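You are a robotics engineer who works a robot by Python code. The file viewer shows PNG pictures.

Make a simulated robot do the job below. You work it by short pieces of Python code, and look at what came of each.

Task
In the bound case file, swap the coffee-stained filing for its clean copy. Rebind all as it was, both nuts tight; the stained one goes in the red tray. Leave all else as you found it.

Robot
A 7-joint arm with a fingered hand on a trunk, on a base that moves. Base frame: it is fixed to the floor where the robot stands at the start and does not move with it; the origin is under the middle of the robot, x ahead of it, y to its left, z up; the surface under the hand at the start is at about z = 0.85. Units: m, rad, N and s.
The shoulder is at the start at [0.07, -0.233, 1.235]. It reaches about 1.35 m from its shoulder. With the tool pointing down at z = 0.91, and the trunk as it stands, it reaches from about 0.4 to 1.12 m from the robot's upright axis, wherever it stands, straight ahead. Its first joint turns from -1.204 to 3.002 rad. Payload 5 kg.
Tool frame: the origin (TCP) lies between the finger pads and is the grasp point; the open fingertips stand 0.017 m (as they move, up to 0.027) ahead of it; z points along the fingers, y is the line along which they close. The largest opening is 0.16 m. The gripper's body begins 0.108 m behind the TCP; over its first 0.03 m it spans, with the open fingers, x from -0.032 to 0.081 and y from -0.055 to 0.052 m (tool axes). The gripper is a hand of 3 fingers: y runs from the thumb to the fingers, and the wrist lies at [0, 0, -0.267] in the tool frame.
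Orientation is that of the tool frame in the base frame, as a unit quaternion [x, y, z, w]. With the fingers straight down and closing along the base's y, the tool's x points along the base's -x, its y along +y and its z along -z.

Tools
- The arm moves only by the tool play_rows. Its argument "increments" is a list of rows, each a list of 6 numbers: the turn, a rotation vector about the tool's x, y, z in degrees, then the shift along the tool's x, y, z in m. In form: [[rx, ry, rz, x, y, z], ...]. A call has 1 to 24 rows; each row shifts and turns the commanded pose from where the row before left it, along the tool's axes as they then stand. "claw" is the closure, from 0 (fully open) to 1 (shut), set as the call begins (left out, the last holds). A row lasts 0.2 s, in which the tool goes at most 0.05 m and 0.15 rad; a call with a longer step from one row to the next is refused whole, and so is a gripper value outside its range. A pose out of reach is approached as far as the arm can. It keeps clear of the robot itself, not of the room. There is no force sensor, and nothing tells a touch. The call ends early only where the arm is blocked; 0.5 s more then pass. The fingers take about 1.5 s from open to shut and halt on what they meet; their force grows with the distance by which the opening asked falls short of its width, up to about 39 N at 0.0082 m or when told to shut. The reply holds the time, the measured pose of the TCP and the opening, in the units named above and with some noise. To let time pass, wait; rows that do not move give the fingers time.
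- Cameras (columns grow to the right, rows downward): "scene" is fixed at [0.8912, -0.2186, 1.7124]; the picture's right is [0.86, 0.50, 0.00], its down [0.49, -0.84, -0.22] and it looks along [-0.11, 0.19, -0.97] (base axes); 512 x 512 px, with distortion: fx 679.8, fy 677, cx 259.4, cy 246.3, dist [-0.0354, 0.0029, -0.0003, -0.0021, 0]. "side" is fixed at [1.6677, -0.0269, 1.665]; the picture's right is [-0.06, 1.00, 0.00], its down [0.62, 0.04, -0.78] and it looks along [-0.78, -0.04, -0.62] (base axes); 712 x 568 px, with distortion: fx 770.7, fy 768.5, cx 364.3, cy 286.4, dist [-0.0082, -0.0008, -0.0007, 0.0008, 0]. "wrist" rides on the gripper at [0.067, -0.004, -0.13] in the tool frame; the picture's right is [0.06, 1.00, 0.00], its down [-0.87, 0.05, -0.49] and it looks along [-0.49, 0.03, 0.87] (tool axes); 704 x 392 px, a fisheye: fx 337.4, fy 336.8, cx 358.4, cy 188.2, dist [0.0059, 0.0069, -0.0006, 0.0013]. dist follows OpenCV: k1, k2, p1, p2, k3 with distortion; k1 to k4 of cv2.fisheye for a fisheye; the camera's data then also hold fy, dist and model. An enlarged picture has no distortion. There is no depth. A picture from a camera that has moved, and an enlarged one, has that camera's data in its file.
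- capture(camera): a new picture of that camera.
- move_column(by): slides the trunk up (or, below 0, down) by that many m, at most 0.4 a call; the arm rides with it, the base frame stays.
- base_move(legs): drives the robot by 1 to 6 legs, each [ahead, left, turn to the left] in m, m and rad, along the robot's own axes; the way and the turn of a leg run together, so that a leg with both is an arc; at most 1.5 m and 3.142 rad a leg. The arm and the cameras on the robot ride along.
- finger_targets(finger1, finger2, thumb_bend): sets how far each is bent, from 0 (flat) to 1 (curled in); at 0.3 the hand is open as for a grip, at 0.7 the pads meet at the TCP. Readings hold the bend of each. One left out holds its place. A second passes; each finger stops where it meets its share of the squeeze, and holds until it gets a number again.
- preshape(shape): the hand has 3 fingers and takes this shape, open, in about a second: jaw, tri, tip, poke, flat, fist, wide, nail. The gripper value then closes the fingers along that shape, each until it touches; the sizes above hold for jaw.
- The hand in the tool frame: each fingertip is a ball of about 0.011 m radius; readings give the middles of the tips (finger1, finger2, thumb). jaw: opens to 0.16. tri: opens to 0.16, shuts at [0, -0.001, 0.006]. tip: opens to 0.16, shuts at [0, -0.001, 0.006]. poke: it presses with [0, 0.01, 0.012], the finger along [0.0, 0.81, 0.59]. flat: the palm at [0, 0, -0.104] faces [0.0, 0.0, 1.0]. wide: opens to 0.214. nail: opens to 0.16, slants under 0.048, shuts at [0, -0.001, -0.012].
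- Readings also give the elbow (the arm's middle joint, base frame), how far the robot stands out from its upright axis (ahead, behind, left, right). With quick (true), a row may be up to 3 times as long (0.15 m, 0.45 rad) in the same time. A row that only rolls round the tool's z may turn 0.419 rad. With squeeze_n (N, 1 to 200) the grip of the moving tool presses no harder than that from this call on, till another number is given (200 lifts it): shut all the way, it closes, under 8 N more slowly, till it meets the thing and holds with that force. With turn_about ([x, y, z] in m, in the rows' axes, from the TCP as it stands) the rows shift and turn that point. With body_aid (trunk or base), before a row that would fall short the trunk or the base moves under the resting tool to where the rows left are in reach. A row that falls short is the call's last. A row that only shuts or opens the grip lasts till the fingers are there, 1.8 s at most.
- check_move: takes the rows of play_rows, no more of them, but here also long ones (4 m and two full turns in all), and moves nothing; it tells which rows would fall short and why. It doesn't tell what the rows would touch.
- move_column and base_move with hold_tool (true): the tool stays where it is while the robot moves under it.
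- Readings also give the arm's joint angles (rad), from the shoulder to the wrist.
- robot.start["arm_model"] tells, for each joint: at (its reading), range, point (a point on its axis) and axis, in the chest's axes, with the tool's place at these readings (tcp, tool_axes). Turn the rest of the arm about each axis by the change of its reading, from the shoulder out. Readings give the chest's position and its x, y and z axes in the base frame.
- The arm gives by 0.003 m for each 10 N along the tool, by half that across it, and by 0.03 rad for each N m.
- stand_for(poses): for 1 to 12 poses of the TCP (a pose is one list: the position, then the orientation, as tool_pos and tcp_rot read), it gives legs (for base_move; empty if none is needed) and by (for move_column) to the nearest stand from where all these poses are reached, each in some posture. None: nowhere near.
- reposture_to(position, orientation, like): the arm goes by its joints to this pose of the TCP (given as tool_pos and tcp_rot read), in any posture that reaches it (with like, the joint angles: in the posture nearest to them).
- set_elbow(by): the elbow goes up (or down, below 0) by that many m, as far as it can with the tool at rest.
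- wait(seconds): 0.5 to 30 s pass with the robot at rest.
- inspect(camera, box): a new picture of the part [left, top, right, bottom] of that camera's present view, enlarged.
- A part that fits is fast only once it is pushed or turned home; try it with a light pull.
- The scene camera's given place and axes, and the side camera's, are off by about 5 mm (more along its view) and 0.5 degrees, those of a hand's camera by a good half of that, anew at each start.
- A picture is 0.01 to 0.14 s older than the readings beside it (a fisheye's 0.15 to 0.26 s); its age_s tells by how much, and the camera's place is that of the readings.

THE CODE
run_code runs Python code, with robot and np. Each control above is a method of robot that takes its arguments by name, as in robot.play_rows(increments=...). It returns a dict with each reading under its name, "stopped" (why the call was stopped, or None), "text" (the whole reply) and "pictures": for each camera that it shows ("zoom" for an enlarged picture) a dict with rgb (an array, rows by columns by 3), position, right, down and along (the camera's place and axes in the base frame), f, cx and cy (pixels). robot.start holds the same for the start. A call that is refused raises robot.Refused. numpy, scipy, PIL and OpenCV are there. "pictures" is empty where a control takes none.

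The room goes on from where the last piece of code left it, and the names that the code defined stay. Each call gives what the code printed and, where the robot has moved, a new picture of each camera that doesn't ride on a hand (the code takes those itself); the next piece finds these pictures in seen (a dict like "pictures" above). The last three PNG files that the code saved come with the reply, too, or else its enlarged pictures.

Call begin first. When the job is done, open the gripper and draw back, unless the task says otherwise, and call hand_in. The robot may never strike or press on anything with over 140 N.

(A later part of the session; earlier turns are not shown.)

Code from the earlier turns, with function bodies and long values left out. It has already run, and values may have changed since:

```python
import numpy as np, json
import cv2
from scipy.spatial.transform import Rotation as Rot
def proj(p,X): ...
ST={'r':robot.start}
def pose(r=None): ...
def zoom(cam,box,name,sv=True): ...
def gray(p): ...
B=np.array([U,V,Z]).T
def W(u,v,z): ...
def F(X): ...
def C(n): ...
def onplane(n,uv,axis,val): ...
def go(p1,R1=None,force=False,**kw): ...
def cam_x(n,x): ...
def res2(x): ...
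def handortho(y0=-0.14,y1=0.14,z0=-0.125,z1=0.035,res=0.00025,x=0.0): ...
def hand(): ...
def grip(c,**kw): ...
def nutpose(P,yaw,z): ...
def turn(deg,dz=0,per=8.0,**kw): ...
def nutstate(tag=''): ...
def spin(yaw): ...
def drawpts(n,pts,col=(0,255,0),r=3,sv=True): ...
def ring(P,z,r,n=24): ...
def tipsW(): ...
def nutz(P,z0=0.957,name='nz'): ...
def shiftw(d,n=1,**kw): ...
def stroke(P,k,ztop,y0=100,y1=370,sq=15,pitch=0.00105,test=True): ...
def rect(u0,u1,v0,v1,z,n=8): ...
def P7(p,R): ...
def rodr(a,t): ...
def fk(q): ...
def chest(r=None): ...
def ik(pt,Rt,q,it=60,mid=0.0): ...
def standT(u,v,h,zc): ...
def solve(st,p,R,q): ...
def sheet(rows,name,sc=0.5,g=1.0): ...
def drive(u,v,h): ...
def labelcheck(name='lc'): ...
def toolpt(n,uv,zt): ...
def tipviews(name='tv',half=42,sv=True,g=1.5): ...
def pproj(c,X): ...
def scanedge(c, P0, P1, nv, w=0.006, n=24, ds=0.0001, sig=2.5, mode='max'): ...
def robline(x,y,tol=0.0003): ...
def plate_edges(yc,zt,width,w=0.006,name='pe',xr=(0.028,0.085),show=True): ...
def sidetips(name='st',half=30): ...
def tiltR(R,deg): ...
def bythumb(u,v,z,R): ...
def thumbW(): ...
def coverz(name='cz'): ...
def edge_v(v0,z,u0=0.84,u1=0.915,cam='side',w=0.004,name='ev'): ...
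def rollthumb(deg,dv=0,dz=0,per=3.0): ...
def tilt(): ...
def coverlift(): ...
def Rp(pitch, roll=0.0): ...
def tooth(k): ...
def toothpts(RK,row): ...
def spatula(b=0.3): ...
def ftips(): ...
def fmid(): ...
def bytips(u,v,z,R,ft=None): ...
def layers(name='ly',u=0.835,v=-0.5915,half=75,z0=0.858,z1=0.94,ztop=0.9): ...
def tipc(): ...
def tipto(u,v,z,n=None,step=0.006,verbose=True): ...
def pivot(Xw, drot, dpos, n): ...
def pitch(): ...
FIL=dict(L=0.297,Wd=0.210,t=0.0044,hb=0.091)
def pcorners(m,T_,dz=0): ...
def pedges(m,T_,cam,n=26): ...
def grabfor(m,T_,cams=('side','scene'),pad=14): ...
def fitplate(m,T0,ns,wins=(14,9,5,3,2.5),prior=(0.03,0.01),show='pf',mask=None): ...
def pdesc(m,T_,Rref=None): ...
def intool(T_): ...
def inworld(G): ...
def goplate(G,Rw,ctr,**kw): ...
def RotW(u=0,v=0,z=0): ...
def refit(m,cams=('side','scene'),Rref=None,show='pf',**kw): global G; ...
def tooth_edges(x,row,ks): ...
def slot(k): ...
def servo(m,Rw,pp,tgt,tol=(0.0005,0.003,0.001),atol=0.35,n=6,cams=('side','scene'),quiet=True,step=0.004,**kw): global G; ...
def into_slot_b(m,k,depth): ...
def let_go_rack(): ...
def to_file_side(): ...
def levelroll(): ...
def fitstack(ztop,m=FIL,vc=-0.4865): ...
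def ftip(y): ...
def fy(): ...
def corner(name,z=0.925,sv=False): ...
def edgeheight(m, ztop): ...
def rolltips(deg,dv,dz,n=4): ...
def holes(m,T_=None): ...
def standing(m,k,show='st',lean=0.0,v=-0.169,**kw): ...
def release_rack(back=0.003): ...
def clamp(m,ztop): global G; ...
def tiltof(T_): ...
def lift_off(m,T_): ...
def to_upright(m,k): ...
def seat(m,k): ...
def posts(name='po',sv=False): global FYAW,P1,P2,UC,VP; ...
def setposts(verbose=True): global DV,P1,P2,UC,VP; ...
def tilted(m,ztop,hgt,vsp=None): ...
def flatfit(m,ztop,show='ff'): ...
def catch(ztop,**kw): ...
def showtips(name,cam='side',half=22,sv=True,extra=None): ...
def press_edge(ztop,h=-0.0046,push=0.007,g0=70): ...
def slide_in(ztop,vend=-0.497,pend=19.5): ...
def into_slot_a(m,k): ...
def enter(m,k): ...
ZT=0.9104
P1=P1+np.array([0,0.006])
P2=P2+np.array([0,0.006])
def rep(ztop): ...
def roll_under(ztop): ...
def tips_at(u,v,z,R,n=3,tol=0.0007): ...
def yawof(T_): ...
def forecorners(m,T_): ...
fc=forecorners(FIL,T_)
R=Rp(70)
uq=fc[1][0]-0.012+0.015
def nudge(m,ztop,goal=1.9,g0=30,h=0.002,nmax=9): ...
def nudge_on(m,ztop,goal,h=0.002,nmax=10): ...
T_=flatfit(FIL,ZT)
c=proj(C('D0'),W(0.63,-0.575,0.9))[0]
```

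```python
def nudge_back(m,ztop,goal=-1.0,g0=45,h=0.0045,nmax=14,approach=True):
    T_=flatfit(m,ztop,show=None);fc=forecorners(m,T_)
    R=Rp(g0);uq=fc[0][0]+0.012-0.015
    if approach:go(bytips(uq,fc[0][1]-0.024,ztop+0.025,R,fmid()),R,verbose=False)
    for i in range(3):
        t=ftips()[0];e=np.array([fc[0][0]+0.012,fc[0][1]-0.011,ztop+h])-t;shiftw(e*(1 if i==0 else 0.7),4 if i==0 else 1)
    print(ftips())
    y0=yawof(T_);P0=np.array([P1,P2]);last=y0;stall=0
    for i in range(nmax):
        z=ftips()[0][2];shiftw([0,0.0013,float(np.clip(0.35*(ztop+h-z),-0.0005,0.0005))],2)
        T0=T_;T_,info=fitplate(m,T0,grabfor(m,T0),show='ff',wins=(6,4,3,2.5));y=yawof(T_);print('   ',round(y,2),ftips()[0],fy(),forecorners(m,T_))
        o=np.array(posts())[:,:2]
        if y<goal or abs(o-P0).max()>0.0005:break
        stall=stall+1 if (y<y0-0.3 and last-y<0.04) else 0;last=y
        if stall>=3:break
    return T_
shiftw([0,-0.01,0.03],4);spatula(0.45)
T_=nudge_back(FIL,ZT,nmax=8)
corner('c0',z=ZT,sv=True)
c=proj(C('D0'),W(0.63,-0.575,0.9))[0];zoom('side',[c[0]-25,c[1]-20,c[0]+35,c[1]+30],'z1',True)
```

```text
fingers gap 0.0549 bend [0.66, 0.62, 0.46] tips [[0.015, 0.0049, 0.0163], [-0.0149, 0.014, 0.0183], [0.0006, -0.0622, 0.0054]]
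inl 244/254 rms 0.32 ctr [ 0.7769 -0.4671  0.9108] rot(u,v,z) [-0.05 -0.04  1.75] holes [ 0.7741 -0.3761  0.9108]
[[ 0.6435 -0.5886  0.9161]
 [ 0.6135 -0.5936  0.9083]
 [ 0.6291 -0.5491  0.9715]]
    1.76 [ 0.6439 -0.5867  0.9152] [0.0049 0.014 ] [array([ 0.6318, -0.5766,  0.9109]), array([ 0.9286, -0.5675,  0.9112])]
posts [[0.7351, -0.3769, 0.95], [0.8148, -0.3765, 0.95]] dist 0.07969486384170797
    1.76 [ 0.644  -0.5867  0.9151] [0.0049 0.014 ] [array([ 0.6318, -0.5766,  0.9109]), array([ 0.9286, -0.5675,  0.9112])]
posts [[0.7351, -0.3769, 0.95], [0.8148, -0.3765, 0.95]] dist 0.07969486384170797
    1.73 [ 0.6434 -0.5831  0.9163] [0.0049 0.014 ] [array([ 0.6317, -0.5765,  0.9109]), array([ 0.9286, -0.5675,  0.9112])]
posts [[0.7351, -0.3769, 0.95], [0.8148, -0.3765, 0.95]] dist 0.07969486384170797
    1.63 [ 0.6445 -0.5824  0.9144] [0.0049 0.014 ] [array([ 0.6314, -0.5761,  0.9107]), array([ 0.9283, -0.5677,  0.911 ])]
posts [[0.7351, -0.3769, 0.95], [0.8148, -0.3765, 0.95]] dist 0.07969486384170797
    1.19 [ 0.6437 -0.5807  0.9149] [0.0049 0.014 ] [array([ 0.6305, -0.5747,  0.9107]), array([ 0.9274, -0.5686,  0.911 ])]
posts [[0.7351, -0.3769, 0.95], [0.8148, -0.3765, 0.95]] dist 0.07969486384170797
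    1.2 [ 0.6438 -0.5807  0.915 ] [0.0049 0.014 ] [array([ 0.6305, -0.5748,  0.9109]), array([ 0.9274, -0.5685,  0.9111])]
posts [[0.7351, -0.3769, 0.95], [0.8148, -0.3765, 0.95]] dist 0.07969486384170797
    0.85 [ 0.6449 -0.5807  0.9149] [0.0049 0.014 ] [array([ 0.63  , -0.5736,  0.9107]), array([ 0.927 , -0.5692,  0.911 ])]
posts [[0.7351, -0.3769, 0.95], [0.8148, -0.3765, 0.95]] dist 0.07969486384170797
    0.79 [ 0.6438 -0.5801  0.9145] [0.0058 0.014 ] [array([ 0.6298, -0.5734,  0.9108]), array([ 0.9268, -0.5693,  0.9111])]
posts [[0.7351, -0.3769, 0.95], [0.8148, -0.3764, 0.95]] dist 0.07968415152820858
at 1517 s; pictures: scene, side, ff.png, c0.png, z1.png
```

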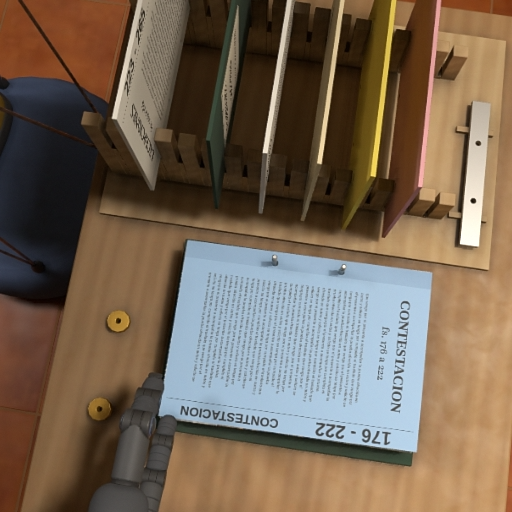

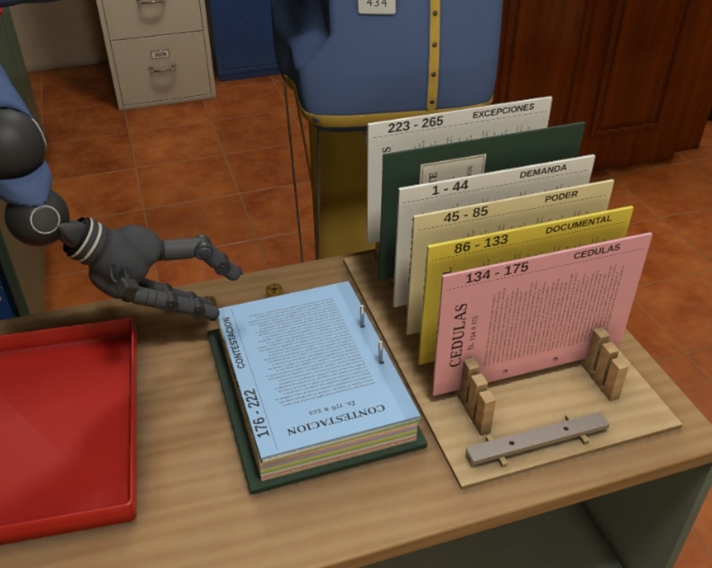

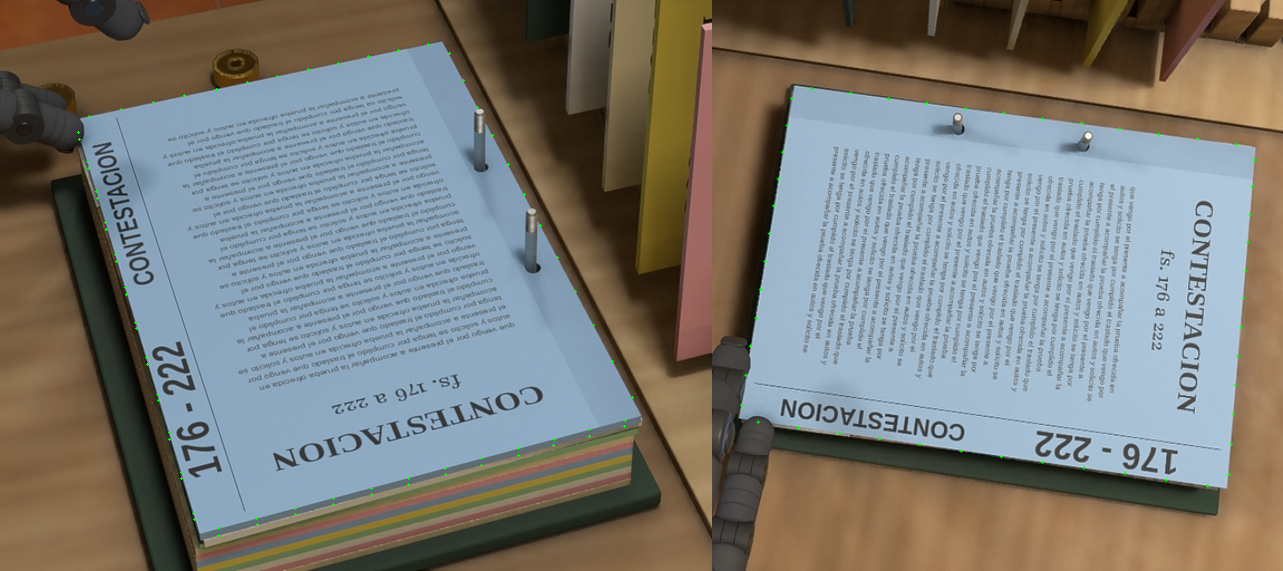

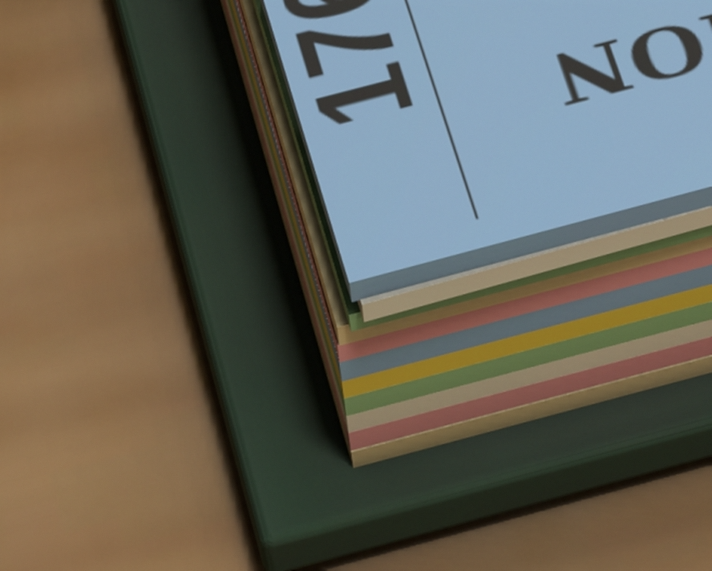

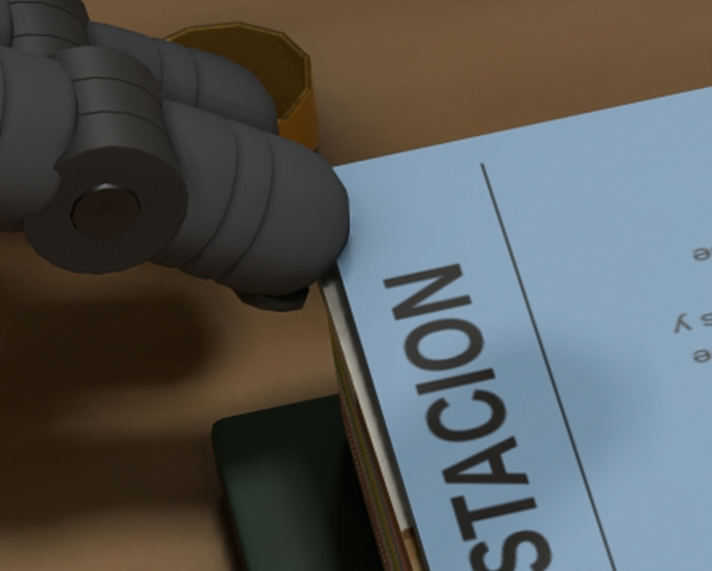

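```python
def nudge_more(m,ztop,T_,goal,fi=0,h=0.005,nmax=12,sgn=-1):
    y0=yawof(T_);P0=np.array([P1,P2]);last=y0;stall=0
    for i in range(nmax):
        z=ftips()[fi][2];shiftw([0,0.0013,float(np.clip(0.35*(ztop+h-z),-0.0005,0.0005))],2)
        T0=T_;T_,info=fitplate(m,T0,grabfor(m,T0),show='ff',wins=(6,4,3,2.5));y=yawof(T_);print('   ',round(y,2),ftips()[fi],fy(),forecorners(m,T_))
        o=np.array(posts())[:,:2]
        if sgn*(y-goal)>0 or abs(o-P0).max()>0.0005:break
        stall=stall+1 if sgn*(y-last)<0.04 else 0;last=y
        if stall>=4:break
    return T_
T_=nudge_more(FIL,ZT,T_,-1.0)
corner('c0',z=ZT,sv=True)
c=proj(C('D0'),W(0.63,-0.575,0.9))[0];zoom('side',[c[0]-25,c[1]-20,c[0]+35,c[1]+30],'z1',True)
```

```text
0.48 [ 0.6434 -0.5779  0.9141] [0.0058 0.014 ] [array([ 0.6288, -0.5723,  0.9108]), array([ 0.9258, -0.5698,  0.9111])]
posts [[0.7351, -0.3769, 0.95], [0.8148, -0.3764, 0.95]] dist 0.07968415152820858
    0.4 [ 0.643  -0.5769  0.9152] [0.0061 0.014 ] [array([ 0.6286, -0.5721,  0.9108]), array([ 0.9256, -0.57  ,  0.9111])]
posts [[0.7351, -0.3769, 0.95], [0.8148, -0.3764, 0.95]] dist 0.07968415152820858
    0.36 [ 0.6436 -0.5764  0.9168] [0.0068 0.014 ] [array([ 0.6285, -0.572 ,  0.9107]), array([ 0.9254, -0.5701,  0.9111])]
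posts [[0.7351, -0.3769, 0.95], [0.8148, -0.3764, 0.95]] dist 0.07968415152820858
    0.32 [ 0.6435 -0.576   0.9168] [0.0068 0.014 ] [array([ 0.6283, -0.5719,  0.9106]), array([ 0.9253, -0.5702,  0.911 ])]
posts [[0.7351, -0.3768, 0.95], [0.8148, -0.3764, 0.95]] dist 0.07969691764243797
    0.22 [ 0.642  -0.5762  0.9157] [0.0068 0.014 ] [array([ 0.628 , -0.5716,  0.9105]), array([ 0.925 , -0.5705,  0.911 ])]
posts [[0.7351, -0.3768, 0.95], [0.8149, -0.3764, 0.95]] dist 0.07978543870546087
    0.22 [ 0.642  -0.5763  0.9141] [0.0082 0.014 ] [array([ 0.628 , -0.5716,  0.9104]), array([ 0.925 , -0.5705,  0.9109])]
posts [[0.7351, -0.3768, 0.95], [0.8149, -0.3764, 0.95]] dist 0.07978543870546087
    0.17 [ 0.6443 -0.5771  0.914 ] [0.0104 0.014 ] [array([ 0.6279, -0.5716,  0.9103]), array([ 0.9249, -0.5706,  0.9109])]
posts [[0.7352, -0.3768, 0.95], [0.8149, -0.3764, 0.95]] dist 0.07969669547012463
    0.09 [ 0.6436 -0.576   0.914 ] [0.0105 0.014 ] [array([ 0.6276, -0.5714,  0.9103]), array([ 0.9246, -0.5709,  0.9109])]
posts [[0.7352, -0.3768, 0.95], [0.8149, -0.3764, 0.95]] dist 0.07969669547012463
    0.04 [ 0.6436 -0.5755  0.9142] [0.0105 0.014 ] [array([ 0.6275, -0.5713,  0.9104]), array([ 0.9245, -0.5711,  0.911 ])]
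posts [[0.7352, -0.3768, 0.95], [0.8149, -0.3764, 0.95]] dist 0.07969669547012463
    -0.03 [ 0.6436 -0.5766  0.9141] [0.0127 0.014 ] [array([ 0.6273, -0.5711,  0.9103]), array([ 0.9243, -0.5713,  0.911 ])]
posts [[0.7352, -0.3767, 0.95], [0.8149, -0.3763, 0.95]] dist 0.07969874936570892
    -0.53 [ 0.644  -0.5722  0.9139] [0.0126 0.014 ] [array([ 0.6258, -0.5698,  0.9103]), array([ 0.9227, -0.5725,  0.9109])]
posts [[0.7356, -0.3763, 0.95], [0.8153, -0.376, 0.95]] dist 0.07971666034096306
at 1530 s; pictures: scene, side, ff.png, c0.png, z1.png
```

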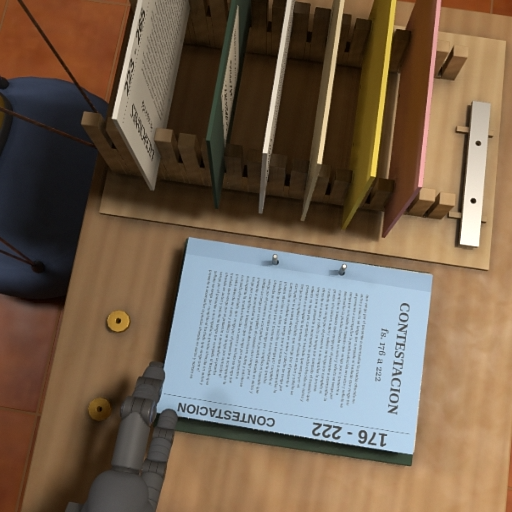

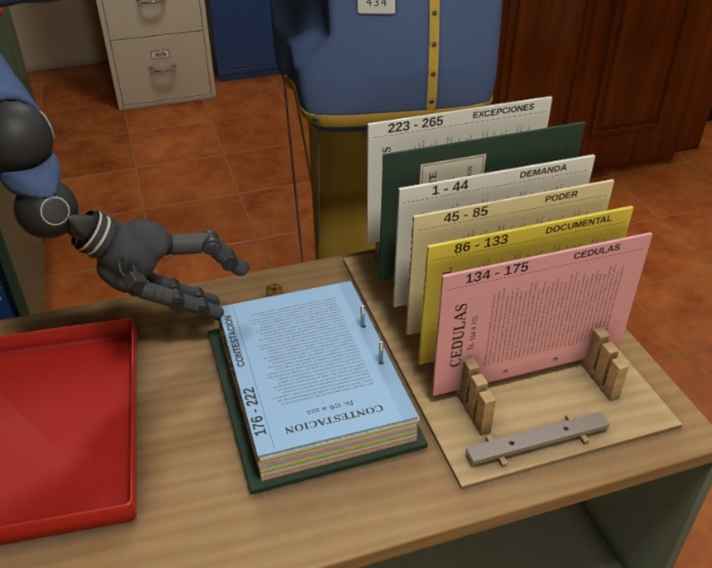

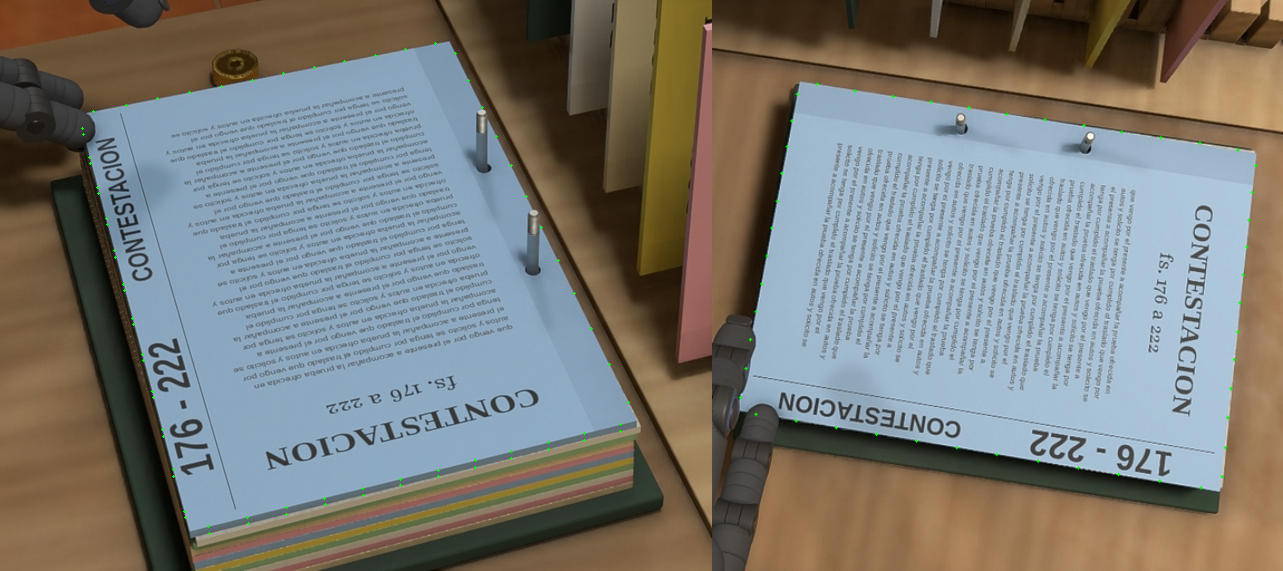

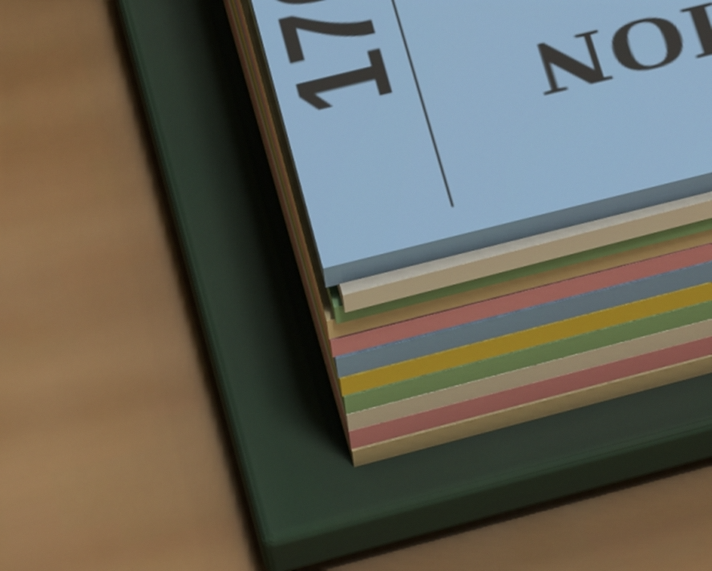

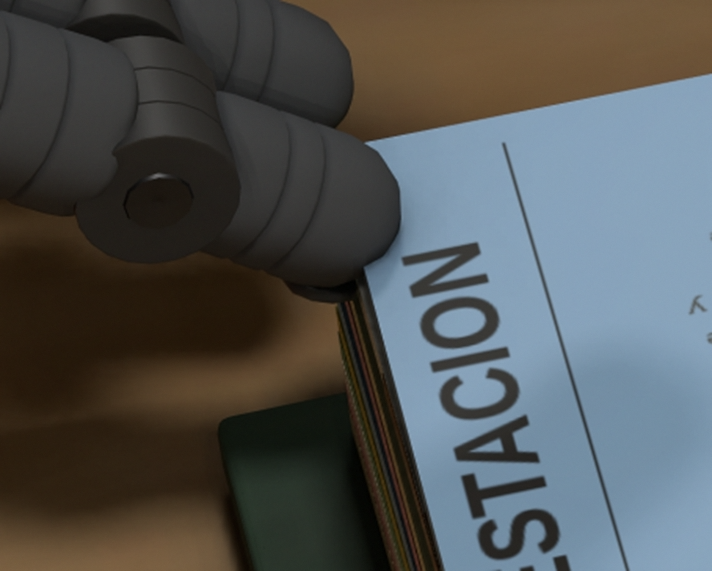

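```python
shiftw([0,-0.016,0.005],5);shiftw([0,-0.008,0.02],3);spatula(0.45);setposts()
T_=nudge_back(FIL,ZT,goal=-1.2,g0=24,h=0.003,nmax=11)
shiftw([0,-0.016,0.002],5);setposts();T_=flatfit(FIL,ZT,show=None);print(forecorners(FIL,T_))
corner('c0',z=ZT,sv=True)
c=proj(C('D0'),W(0.63,-0.575,0.9))[0];zoom('side',[c[0]-25,c[1]-20,c[0]+35,c[1]+30],'z1',True)
```

```text
fingers gap 0.0598 bend [0.64, 0.62, 0.46] tips [[0.015, 0.0098, 0.017], [-0.0151, 0.0163, 0.0172], [-0.0004, -0.062, 0.0056]]
posts [[0.7356, -0.3762, 0.95], [0.8153, -0.376, 0.95]] dist 0.07972962381820675
inl 254/260 rms 0.31 ctr [ 0.7754 -0.4661  0.911 ] rot(u,v,z) [-0.09 -0.06 -0.45] holes [ 0.7762 -0.3751  0.9108]
[[ 0.6371 -0.5823  0.9122]
 [ 0.6072 -0.5848  0.9071]
 [ 0.6215 -0.563   0.9833]]
    -0.46 [ 0.6374 -0.5803  0.9136] [0.0108 0.0163] [array([ 0.6261, -0.5699,  0.911 ]), array([ 0.9231, -0.5723,  0.9113])]
posts [[0.7356, -0.3762, 0.95], [0.8153, -0.376, 0.95]] dist 0.07972953313303523
    -0.49 [ 0.6369 -0.5799  0.9128] [0.0108 0.0163] [array([ 0.626 , -0.5698,  0.9109]), array([ 0.923 , -0.5724,  0.9112])]
posts [[0.7356, -0.3762, 0.95], [0.8153, -0.376, 0.95]] dist 0.07972953313303523
    -0.5 [ 0.6377 -0.5782  0.9134] [0.0108 0.0163] [array([ 0.626 , -0.5697,  0.9108]), array([ 0.9229, -0.5723,  0.9112])]
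posts [[0.7356, -0.3762, 0.95], [0.8153, -0.376, 0.95]] dist 0.07972953313303523
    -0.63 [ 0.637  -0.5768  0.9128] [0.0108 0.0163] [array([ 0.6256, -0.5693,  0.9108]), array([ 0.9226, -0.5726,  0.9111])]
posts [[0.7358, -0.376, 0.95], [0.8155, -0.3759, 0.95]] dist 0.07974419828786017
    -0.81 [ 0.6364 -0.5763  0.9129] [0.0108 0.0163] [array([ 0.6251, -0.5688,  0.9107]), array([ 0.9221, -0.573 ,  0.911 ])]
posts [[0.7358, -0.3758, 0.95], [0.8156, -0.3758, 0.95]] dist 0.07974602619659779
    -0.81 [ 0.6366 -0.5763  0.9127] [0.0108 0.0163] [array([ 0.6252, -0.5688,  0.9108]), array([ 0.9222, -0.573 ,  0.9112])]
posts [[0.7358, -0.3758, 0.95], [0.8156, -0.3758, 0.95]] dist 0.07975919115321134
    -0.98 [ 0.6362 -0.5751  0.9127] [0.0122 0.0163] [array([ 0.6247, -0.5685,  0.9108]), array([ 0.9216, -0.5735,  0.9112])]
posts [[0.7358, -0.3758, 0.95], [0.8156, -0.3757, 0.95]] dist 0.0797480831829414
    -1.16 [ 0.6362 -0.5745  0.9127] [0.0122 0.0163] [array([ 0.6241, -0.568 ,  0.9107]), array([ 0.921 , -0.574 ,  0.9112])]
posts [[0.736, -0.3756, 0.95], [0.8158, -0.3756, 0.95]] dist 0.07976078652214927
posts [[0.736, -0.3756, 0.95], [0.8158, -0.3756, 0.95]] dist 0.07976078652214927
inl 257/260 rms 0.30 ctr [ 0.7747 -0.466   0.9109] rot(u,v,z) [-0.1  -0.06 -1.08] holes [ 0.7764 -0.375   0.9108]
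[array([ 0.6243, -0.5681,  0.9109]), array([ 0.9212, -0.5738,  0.9113])]
at 1554 s; pictures: scene, side, ff.png, c0.png, z1.png
```

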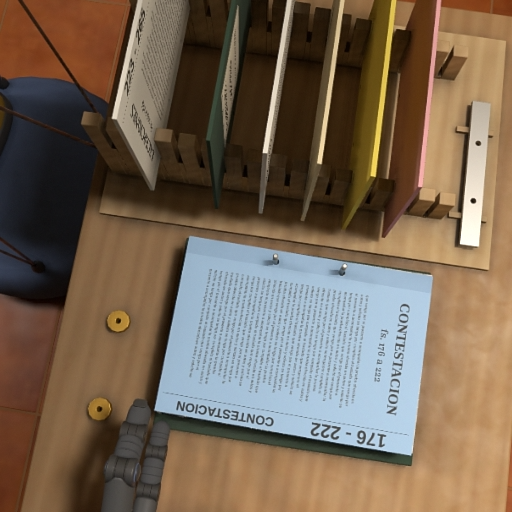

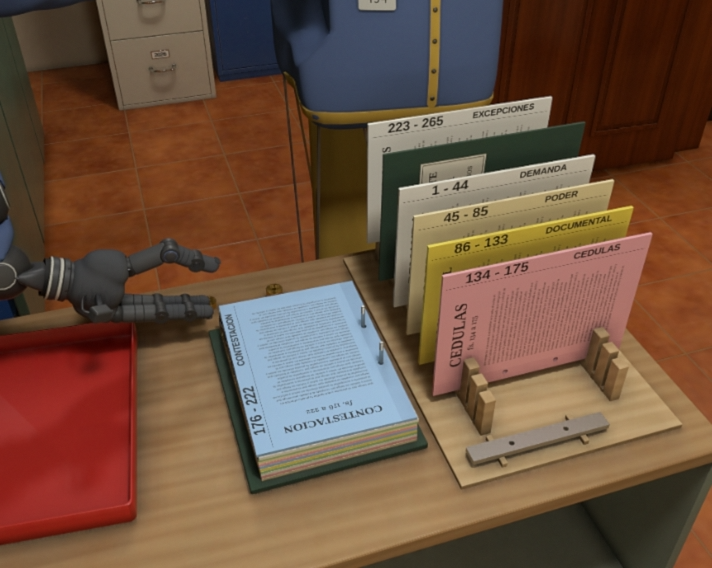

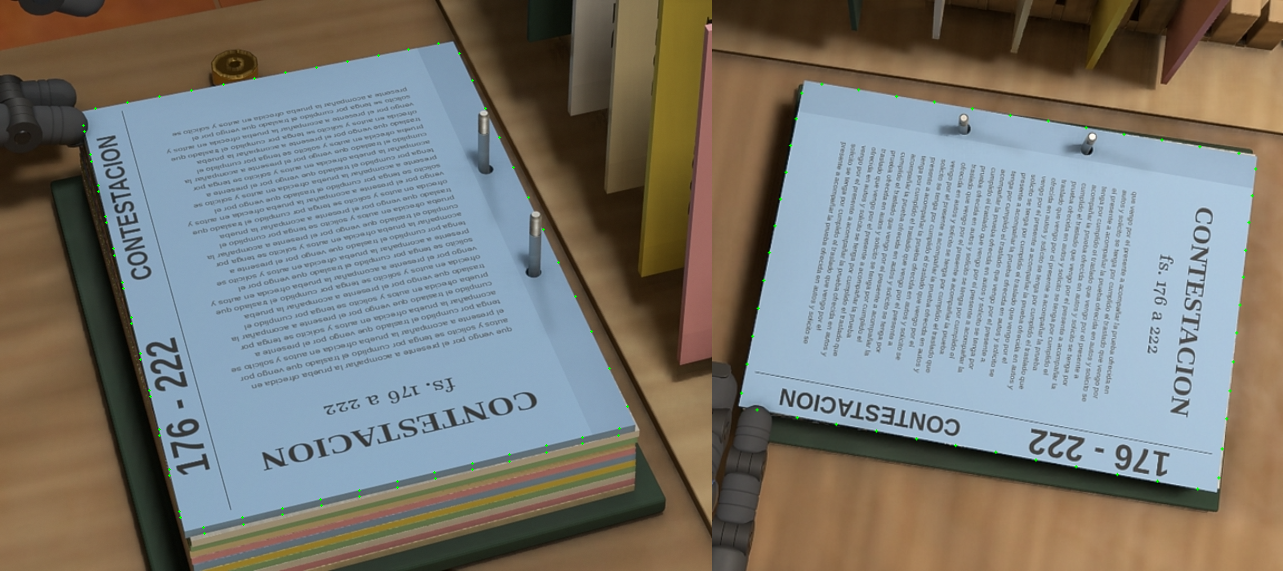

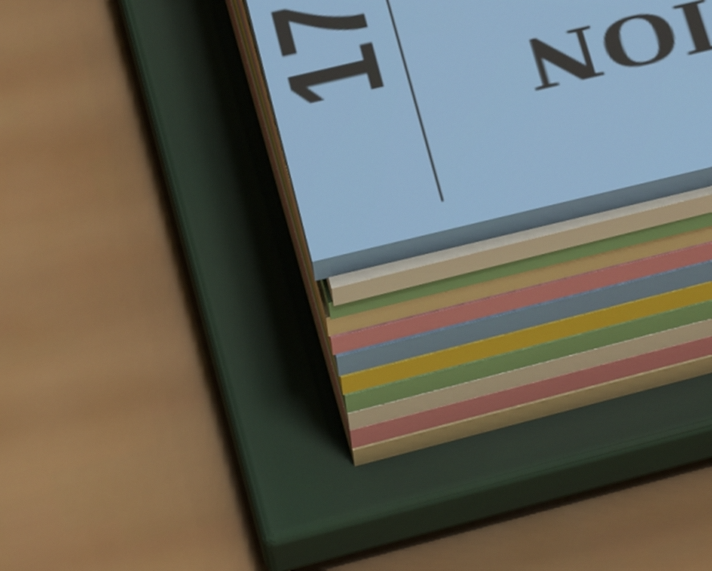

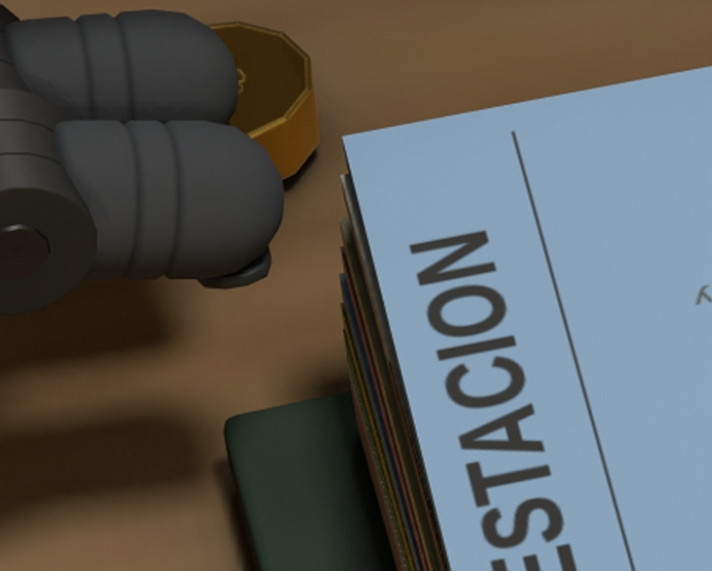

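```python
shiftw([0,-0.01,0.03],4)
zoom('scene',[400,240,460,300],'g1',True);zoom('scene',[160,205,220,265],'g2',True);zoom('side',[400,415,470,470],'g3',True)
```

```text
at 1555 s; pictures: scene, side, g1.png, g2.png, g3.png
```

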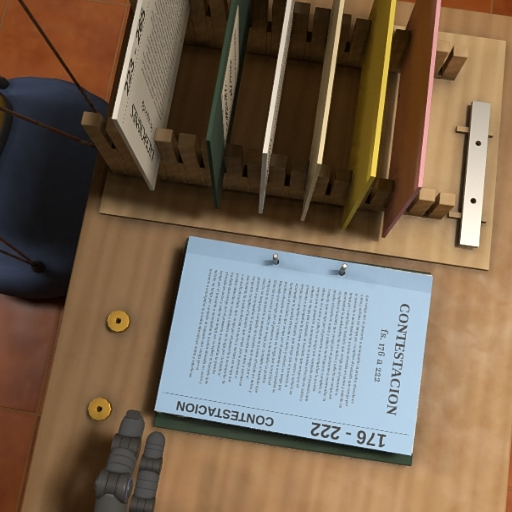

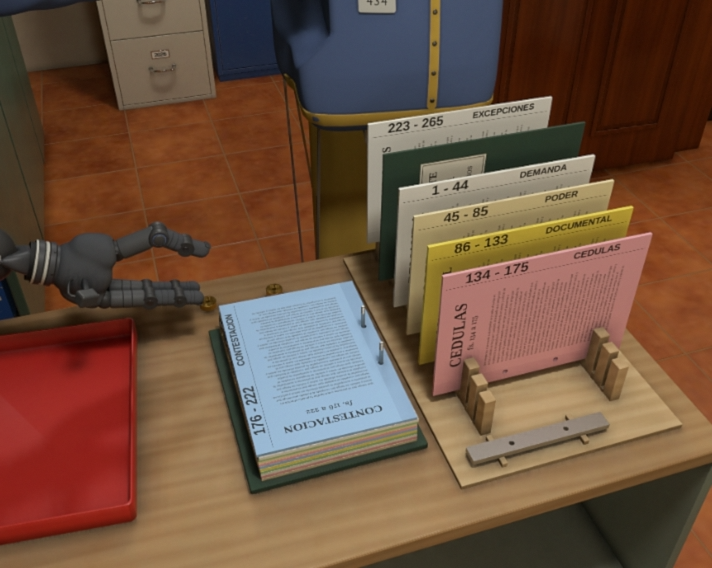

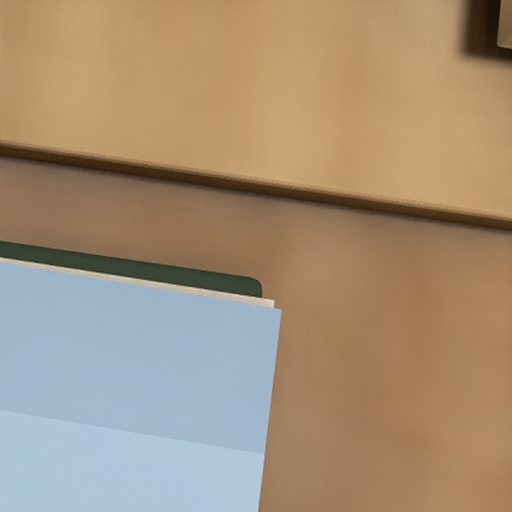

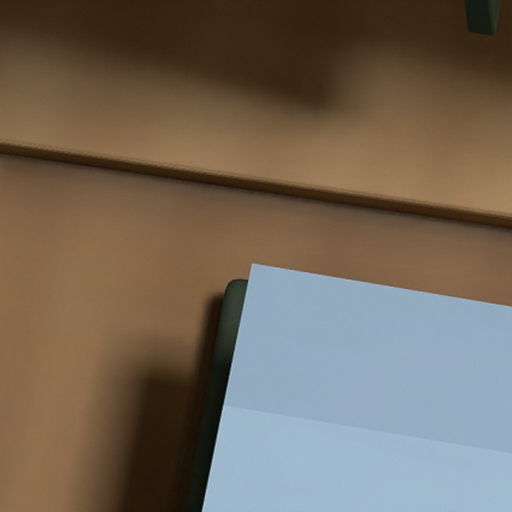

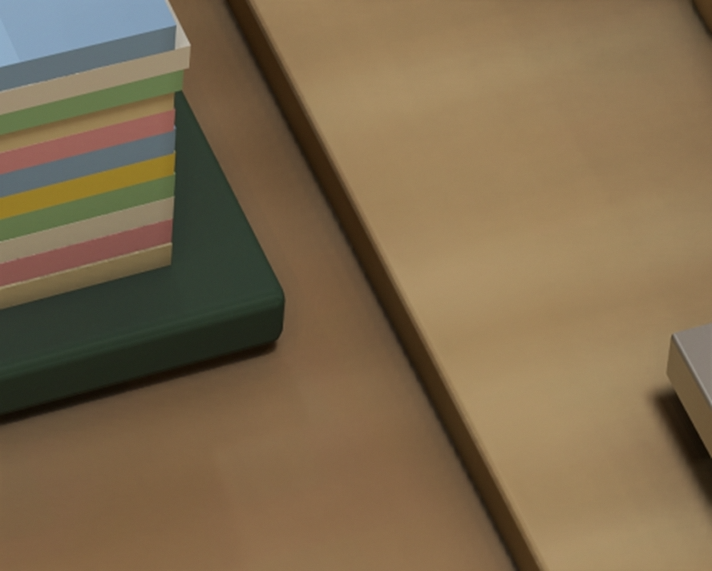

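```python
print(onplane('g1',(240,274),2,0.861),onplane('g1',(250,193),2,0.851),onplane('g2',(240,279),2,0.861),onplane('g2',(250,192),2,0.851))
def rackshift():
    zoom('scene',[440,230,500,290],'rk',False);a=gray(C('rk')).astype(np.float32)
    if 'rk0' not in ST:ST['rk0']=a
    (dx,dy),_=cv2.phaseCorrelate(ST['rk0'],a,cv2.createHanningWindow(a.shape[::-1],cv2.CV_32F));return np.round(np.array([dx,dy])*0.15,2)
print(rackshift())
R=Rp(35);go(bytips(UC,-0.602,0.94,R,fmid()),R,verbose=False);tips_at(UC,-0.587,0.886,R);print(ftips(),fy())
last=VP
for i in range(12):
    shiftw([0,0.003,0],3);setposts();print(i,tipc(),fy(),rackshift())
    if i>4 and VP-last<0.0008:break
    if VP>-0.359:break
    last=VP
shiftw([0,-0.016,0.002],5);setposts()
zoom('scene',[400,240,460,300],'g1',True);zoom('scene',[160,205,220,265],'g2',True)
```

```text
[ 0.9299 -0.3495  0.861 ] [ 0.9324 -0.3346  0.851 ] [ 0.6204 -0.3501  0.861 ] [ 0.6181 -0.3342  0.851 ]
[ 0. -0.]
[[ 0.7909 -0.5848  0.8884]
 [ 0.7606 -0.5883  0.8841]
 [ 0.7752 -0.5529  0.955 ]] [0.0109 0.0163]
posts [[0.736, -0.3757, 0.95], [0.8158, -0.3756, 0.95]] dist 0.07975529088713457
0 [ 0.7752 -0.584   0.8865] [0.0109 0.0163] [-0. -0.]
posts [[0.736, -0.3757, 0.95], [0.8157, -0.3756, 0.95]] dist 0.07965575217038326
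1 [ 0.7753 -0.5827  0.8869] [0.0109 0.0163] [ 0.   -0.01]
posts [[0.736, -0.3757, 0.95], [0.8157, -0.3755, 0.95]] dist 0.07965988635198744
2 [ 0.7732 -0.5813  0.8867] [0.0129 0.0163] [ 0.   -0.01]
posts [[0.736, -0.3757, 0.95], [0.8157, -0.3755, 0.95]] dist 0.07965988635198744
3 [ 0.7744 -0.58    0.8875] [0.0121 0.0163] [ 0.   -0.01]
posts [[0.736, -0.3756, 0.95], [0.8157, -0.3755, 0.95]] dist 0.07967292332120678
4 [ 0.7744 -0.5803  0.8872] [0.0146 0.0163] [ 0.   -0.01]
posts [[0.736, -0.3756, 0.95], [0.8157, -0.3755, 0.95]] dist 0.07967292332120678
5 [ 0.7744 -0.5791  0.8861] [0.0161 0.0171] [-0.   -0.01]
posts [[0.736, -0.3756, 0.95], [0.8157, -0.3754, 0.95]] dist 0.07966193643044646
at 1571 s; pictures: scene, side, g1.png, g2.png
```

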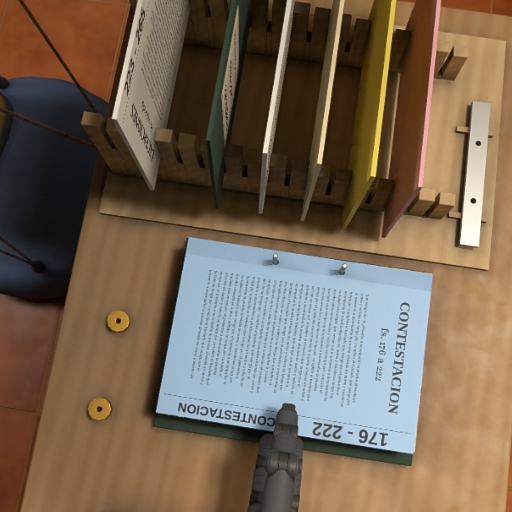

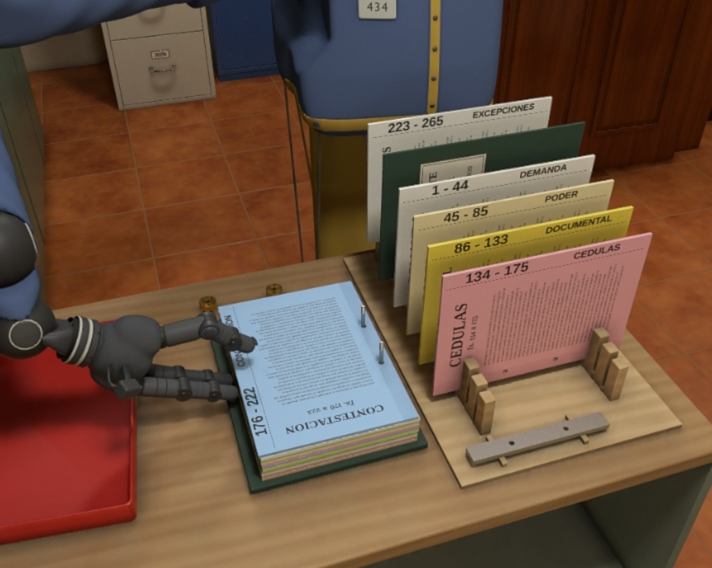

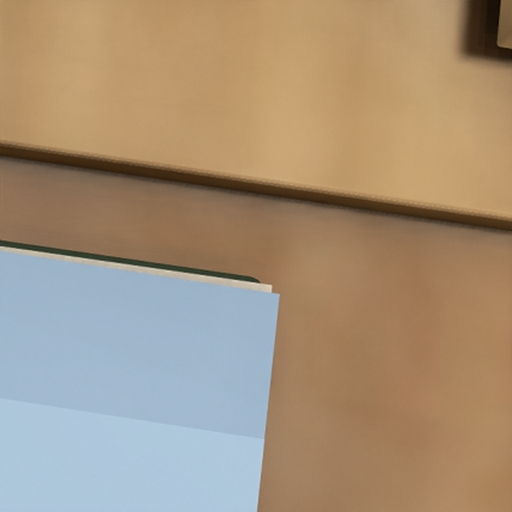

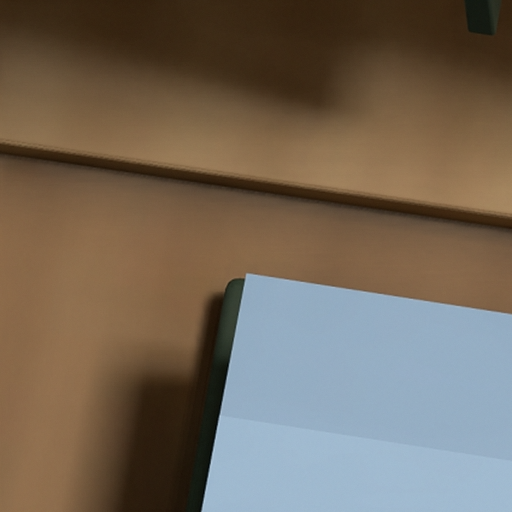

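```python
shiftw([0,-0.008,0.02],3)
R=Rp(24);go(bytips(UC,-0.597,0.915,R,fmid()),R,verbose=False);tips_at(UC,-0.584,0.897,R);print(ftips(),fy())
V0=VP;last=VP;pc=F(pose()[0])
for i in range(12):
    shiftw([0,0.003,0.0004],3);setposts();print(i,tipc(),fy(),rackshift(),'tcp moved',np.round((F(pose()[0])-pc)*1e3,1),'cmd',3*(i+1),pitch())
    if VP-V0>0.012 and VP-last<0.0008:break
    if VP>-0.3595:break
    if 0.003*(i+1)-(F(pose()[0])-pc)[1]>0.012:print('too stiff');break
    last=VP
shiftw([0,-0.02,0.0],5);setposts()
zoom('side',[400,415,470,470],'g3',True)
```

```text
[[ 0.7914 -0.5835  0.8994]
 [ 0.7612 -0.5849  0.8946]
 [ 0.7759 -0.5642  0.9711]] [0.0113 0.0163]
posts [[0.736, -0.3756, 0.95], [0.8157, -0.3754, 0.95]] dist 0.07966193643044646
0 [ 0.7768 -0.5806  0.8969] [0.0113 0.0163] [-0.01 -0.02] tcp moved [ 0.5  3.6 -0.1] cmd 3 24.2
posts [[0.7361, -0.3755, 0.95], [0.8156, -0.3753, 0.95]] dist 0.07957543690932745
1 [ 0.7763 -0.5804  0.8967] [0.0124 0.0163] [-0.   -0.02] tcp moved [-0.   3.8  0.4] cmd 6 24.28
posts [[0.7361, -0.3749, 0.95], [0.8157, -0.3748, 0.95]] dist 0.07958750045656861
2 [ 0.7752 -0.5793  0.8984] [0.0124 0.0163] [-0.   -0.02] tcp moved [-1.2  4.9  2.1] cmd 9 24.32
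posts [[0.736, -0.3718, 0.95], [0.8157, -0.3713, 0.95]] dist 0.07970172465450696
3 [ 0.776  -0.5757  0.8991] [0.0124 0.0163] [-0.01 -0.02] tcp moved [-0.4  8.5  2.8] cmd 12 24.56
posts [[0.7361, -0.3687, 0.95], [0.8157, -0.368, 0.95]] dist 0.07964295013915904
4 [ 0.7768 -0.5734  0.8989] [0.0124 0.0163] [-0.01 -0.02] tcp moved [ 0.4 10.8  2.6] cmd 15 24.5
posts [[0.7361, -0.3663, 0.95], [0.8158, -0.3655, 0.95]] dist 0.07968487417189922
5 [ 0.7761 -0.5695  0.8981] [0.0124 0.0163] [-0.01 -0.01] tcp moved [-0.3 14.7  1.8] cmd 18 24.5
posts [[0.736, -0.3634, 0.95], [0.8157, -0.3623, 0.95]] dist 0.07962002320911712
6 [ 0.7755 -0.568   0.899 ] [0.0124 0.0163] [ 0.02 -0.01] tcp moved [-0.8 16.2  2.7] cmd 21 24.55
posts [[0.736, -0.363, 0.95], [0.8157, -0.362, 0.95]] dist 0.07968095003717485
7 [ 0.7759 -0.5677  0.8985] [0.0133 0.0163] [ 0.04 -0.03] tcp moved [-0.6 16.6  2.8] cmd 24 24.75
posts [[0.736, -0.363, 0.95], [0.8157, -0.362, 0.95]] dist 0.07968095003717485
at 1589 s; pictures: scene, side, g3.png
```

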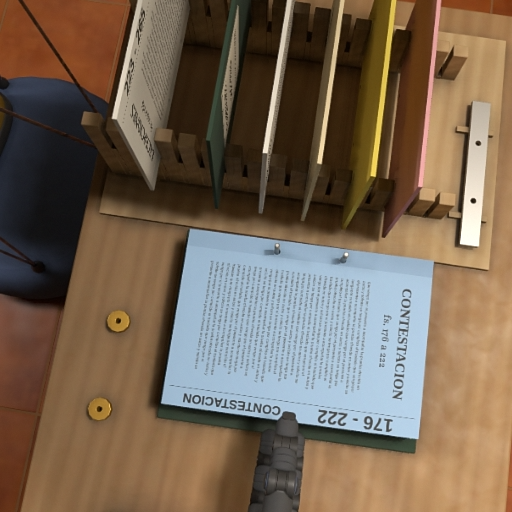

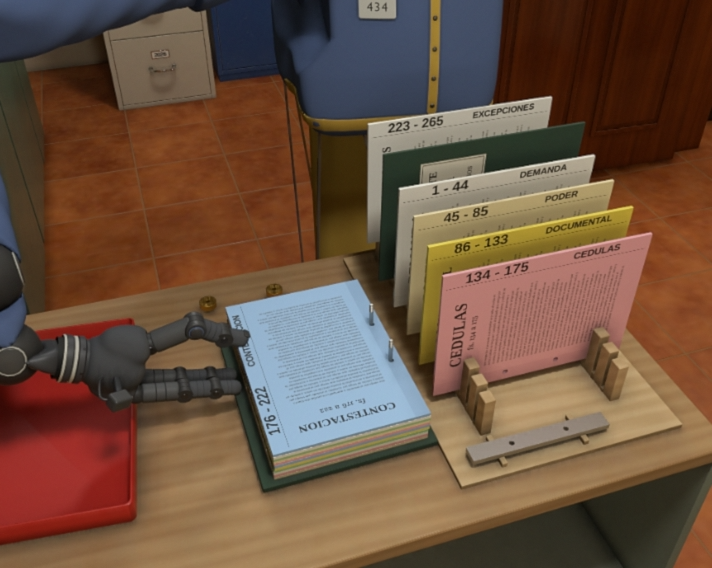

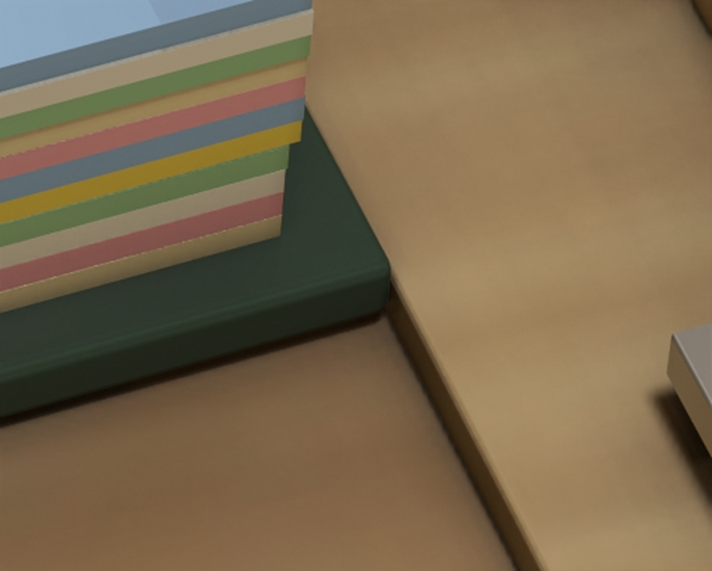

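```python
tips_at(0.70,VP-0.1947-0.015,0.898,Rp(24));pc=F(pose()[0]);last=P1[1]
for i in range(7):
    shiftw([0,0.0025,0.0003],3);setposts();print(i,tipc(),fy(),rackshift(),'tcp moved',np.round((F(pose()[0])-pc)*1e3,1),'cmd',2.5*(i+1))
    if P1[1]>=P2[1]-0.0001:break
    if 0.0025*(i+1)-(F(pose()[0])-pc)[1]>0.008:print('stiff');break
shiftw([0,-0.02,0.0],5);shiftw([0,0,0.04],4);setposts();T_=flatfit(FIL,ZT);print(forecorners(FIL,T_))
go(W(UC,-0.60+DV,0.98),Rp(45),verbose=False);go(W(UC,-0.60+DV,0.99),Rp(70),verbose=False)
spatula(0.45)
catch(ZT,h=-0.0055,push=0.013);o=posts();print(rackshift())
```

```text
posts [[0.736, -0.363, 0.95], [0.8157, -0.362, 0.95]] dist 0.07968095003717485
0 [ 0.7009 -0.5703  0.8993] [0.0107 0.0163] [ 0.21 -0.02] tcp moved [0.7 2.  0.9] cmd 2.5
posts [[0.736, -0.363, 0.95], [0.8157, -0.362, 0.95]] dist 0.07968095003717485
1 [ 0.7006 -0.5683  0.8982] [0.0107 0.0163] [ 0.08 -0.02] tcp moved [ 0.3  4.1 -0.2] cmd 5.0
posts [[0.736, -0.363, 0.95], [0.8157, -0.362, 0.95]] dist 0.07968095003717485
2 [ 0.6983 -0.5679  0.9   ] [0.0107 0.0163] [ 0.02 -0.03] tcp moved [-2.   4.5  1.6] cmd 7.5
posts [[0.7362, -0.3628, 0.95], [0.8158, -0.3618, 0.95]] dist 0.07959552974338802
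3 [ 0.6997 -0.5683  0.8999] [0.0121 0.0163] [ 0.56 -0.08] tcp moved [-0.7  4.7  2.1] cmd 10.0
posts [[0.7376, -0.3597, 0.95], [0.8173, -0.3597, 0.95]] dist 0.0796789010337955
4 [ 0.6989 -0.5644  0.8994] [0.0121 0.0163] [  8.1  -19.39] tcp moved [-1.5  8.6  1.6] cmd 12.5
posts [[0.7377, -0.3597, 0.95], [0.8174, -0.3597, 0.95]] dist 0.07968325093572574
inl 249/258 rms 0.31 ctr [ 0.7781 -0.4491  0.9108] rot(u,v,z) [-0.06 -0.06  0.07] holes [ 0.778  -0.3581  0.9107]
[array([ 0.6298, -0.5543,  0.9108]), array([ 0.9268, -0.5539,  0.9111])]
fingers gap 0.063 bend [0.63, 0.64, 0.46] tips [[0.0157, 0.0143, 0.0175], [-0.0144, 0.0114, 0.0169], [-0.0004, -0.0621, 0.0051]]
[0.0143 0.0114] [ 0.7773 -0.5679  0.905 ] h -0.0054
  contact [0.0143 0.0114] [[-0.5648, 0.9052], [-0.5624, 0.9065]]
  pushed [0.018  0.0178] [[-0.5595, 0.9081], [-0.5594, 0.9084]]
  pitch 70.8 fy [0.018  0.0178] tip [ 0.7796 -0.5593  0.9082] edge raised -1.8, its underside above tip centre -4.0
  pitch 70.78 fy [0.0181 0.0178] tip [ 0.7776 -0.5582  0.9085] edge raised -0.6, its underside above tip centre -3.1
  pitch 70.41 fy [0.0185 0.0193] tip [ 0.7768 -0.557   0.9108] edge raised -0.6, its underside above tip centre -5.4
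posts [[0.7378, -0.3591, 0.95], [0.8175, -0.359, 0.95]] dist 0.07969721423800523
[ 13.79 -15.33]
at 1631 s; pictures: scene, side, ff.png, cs.png
```

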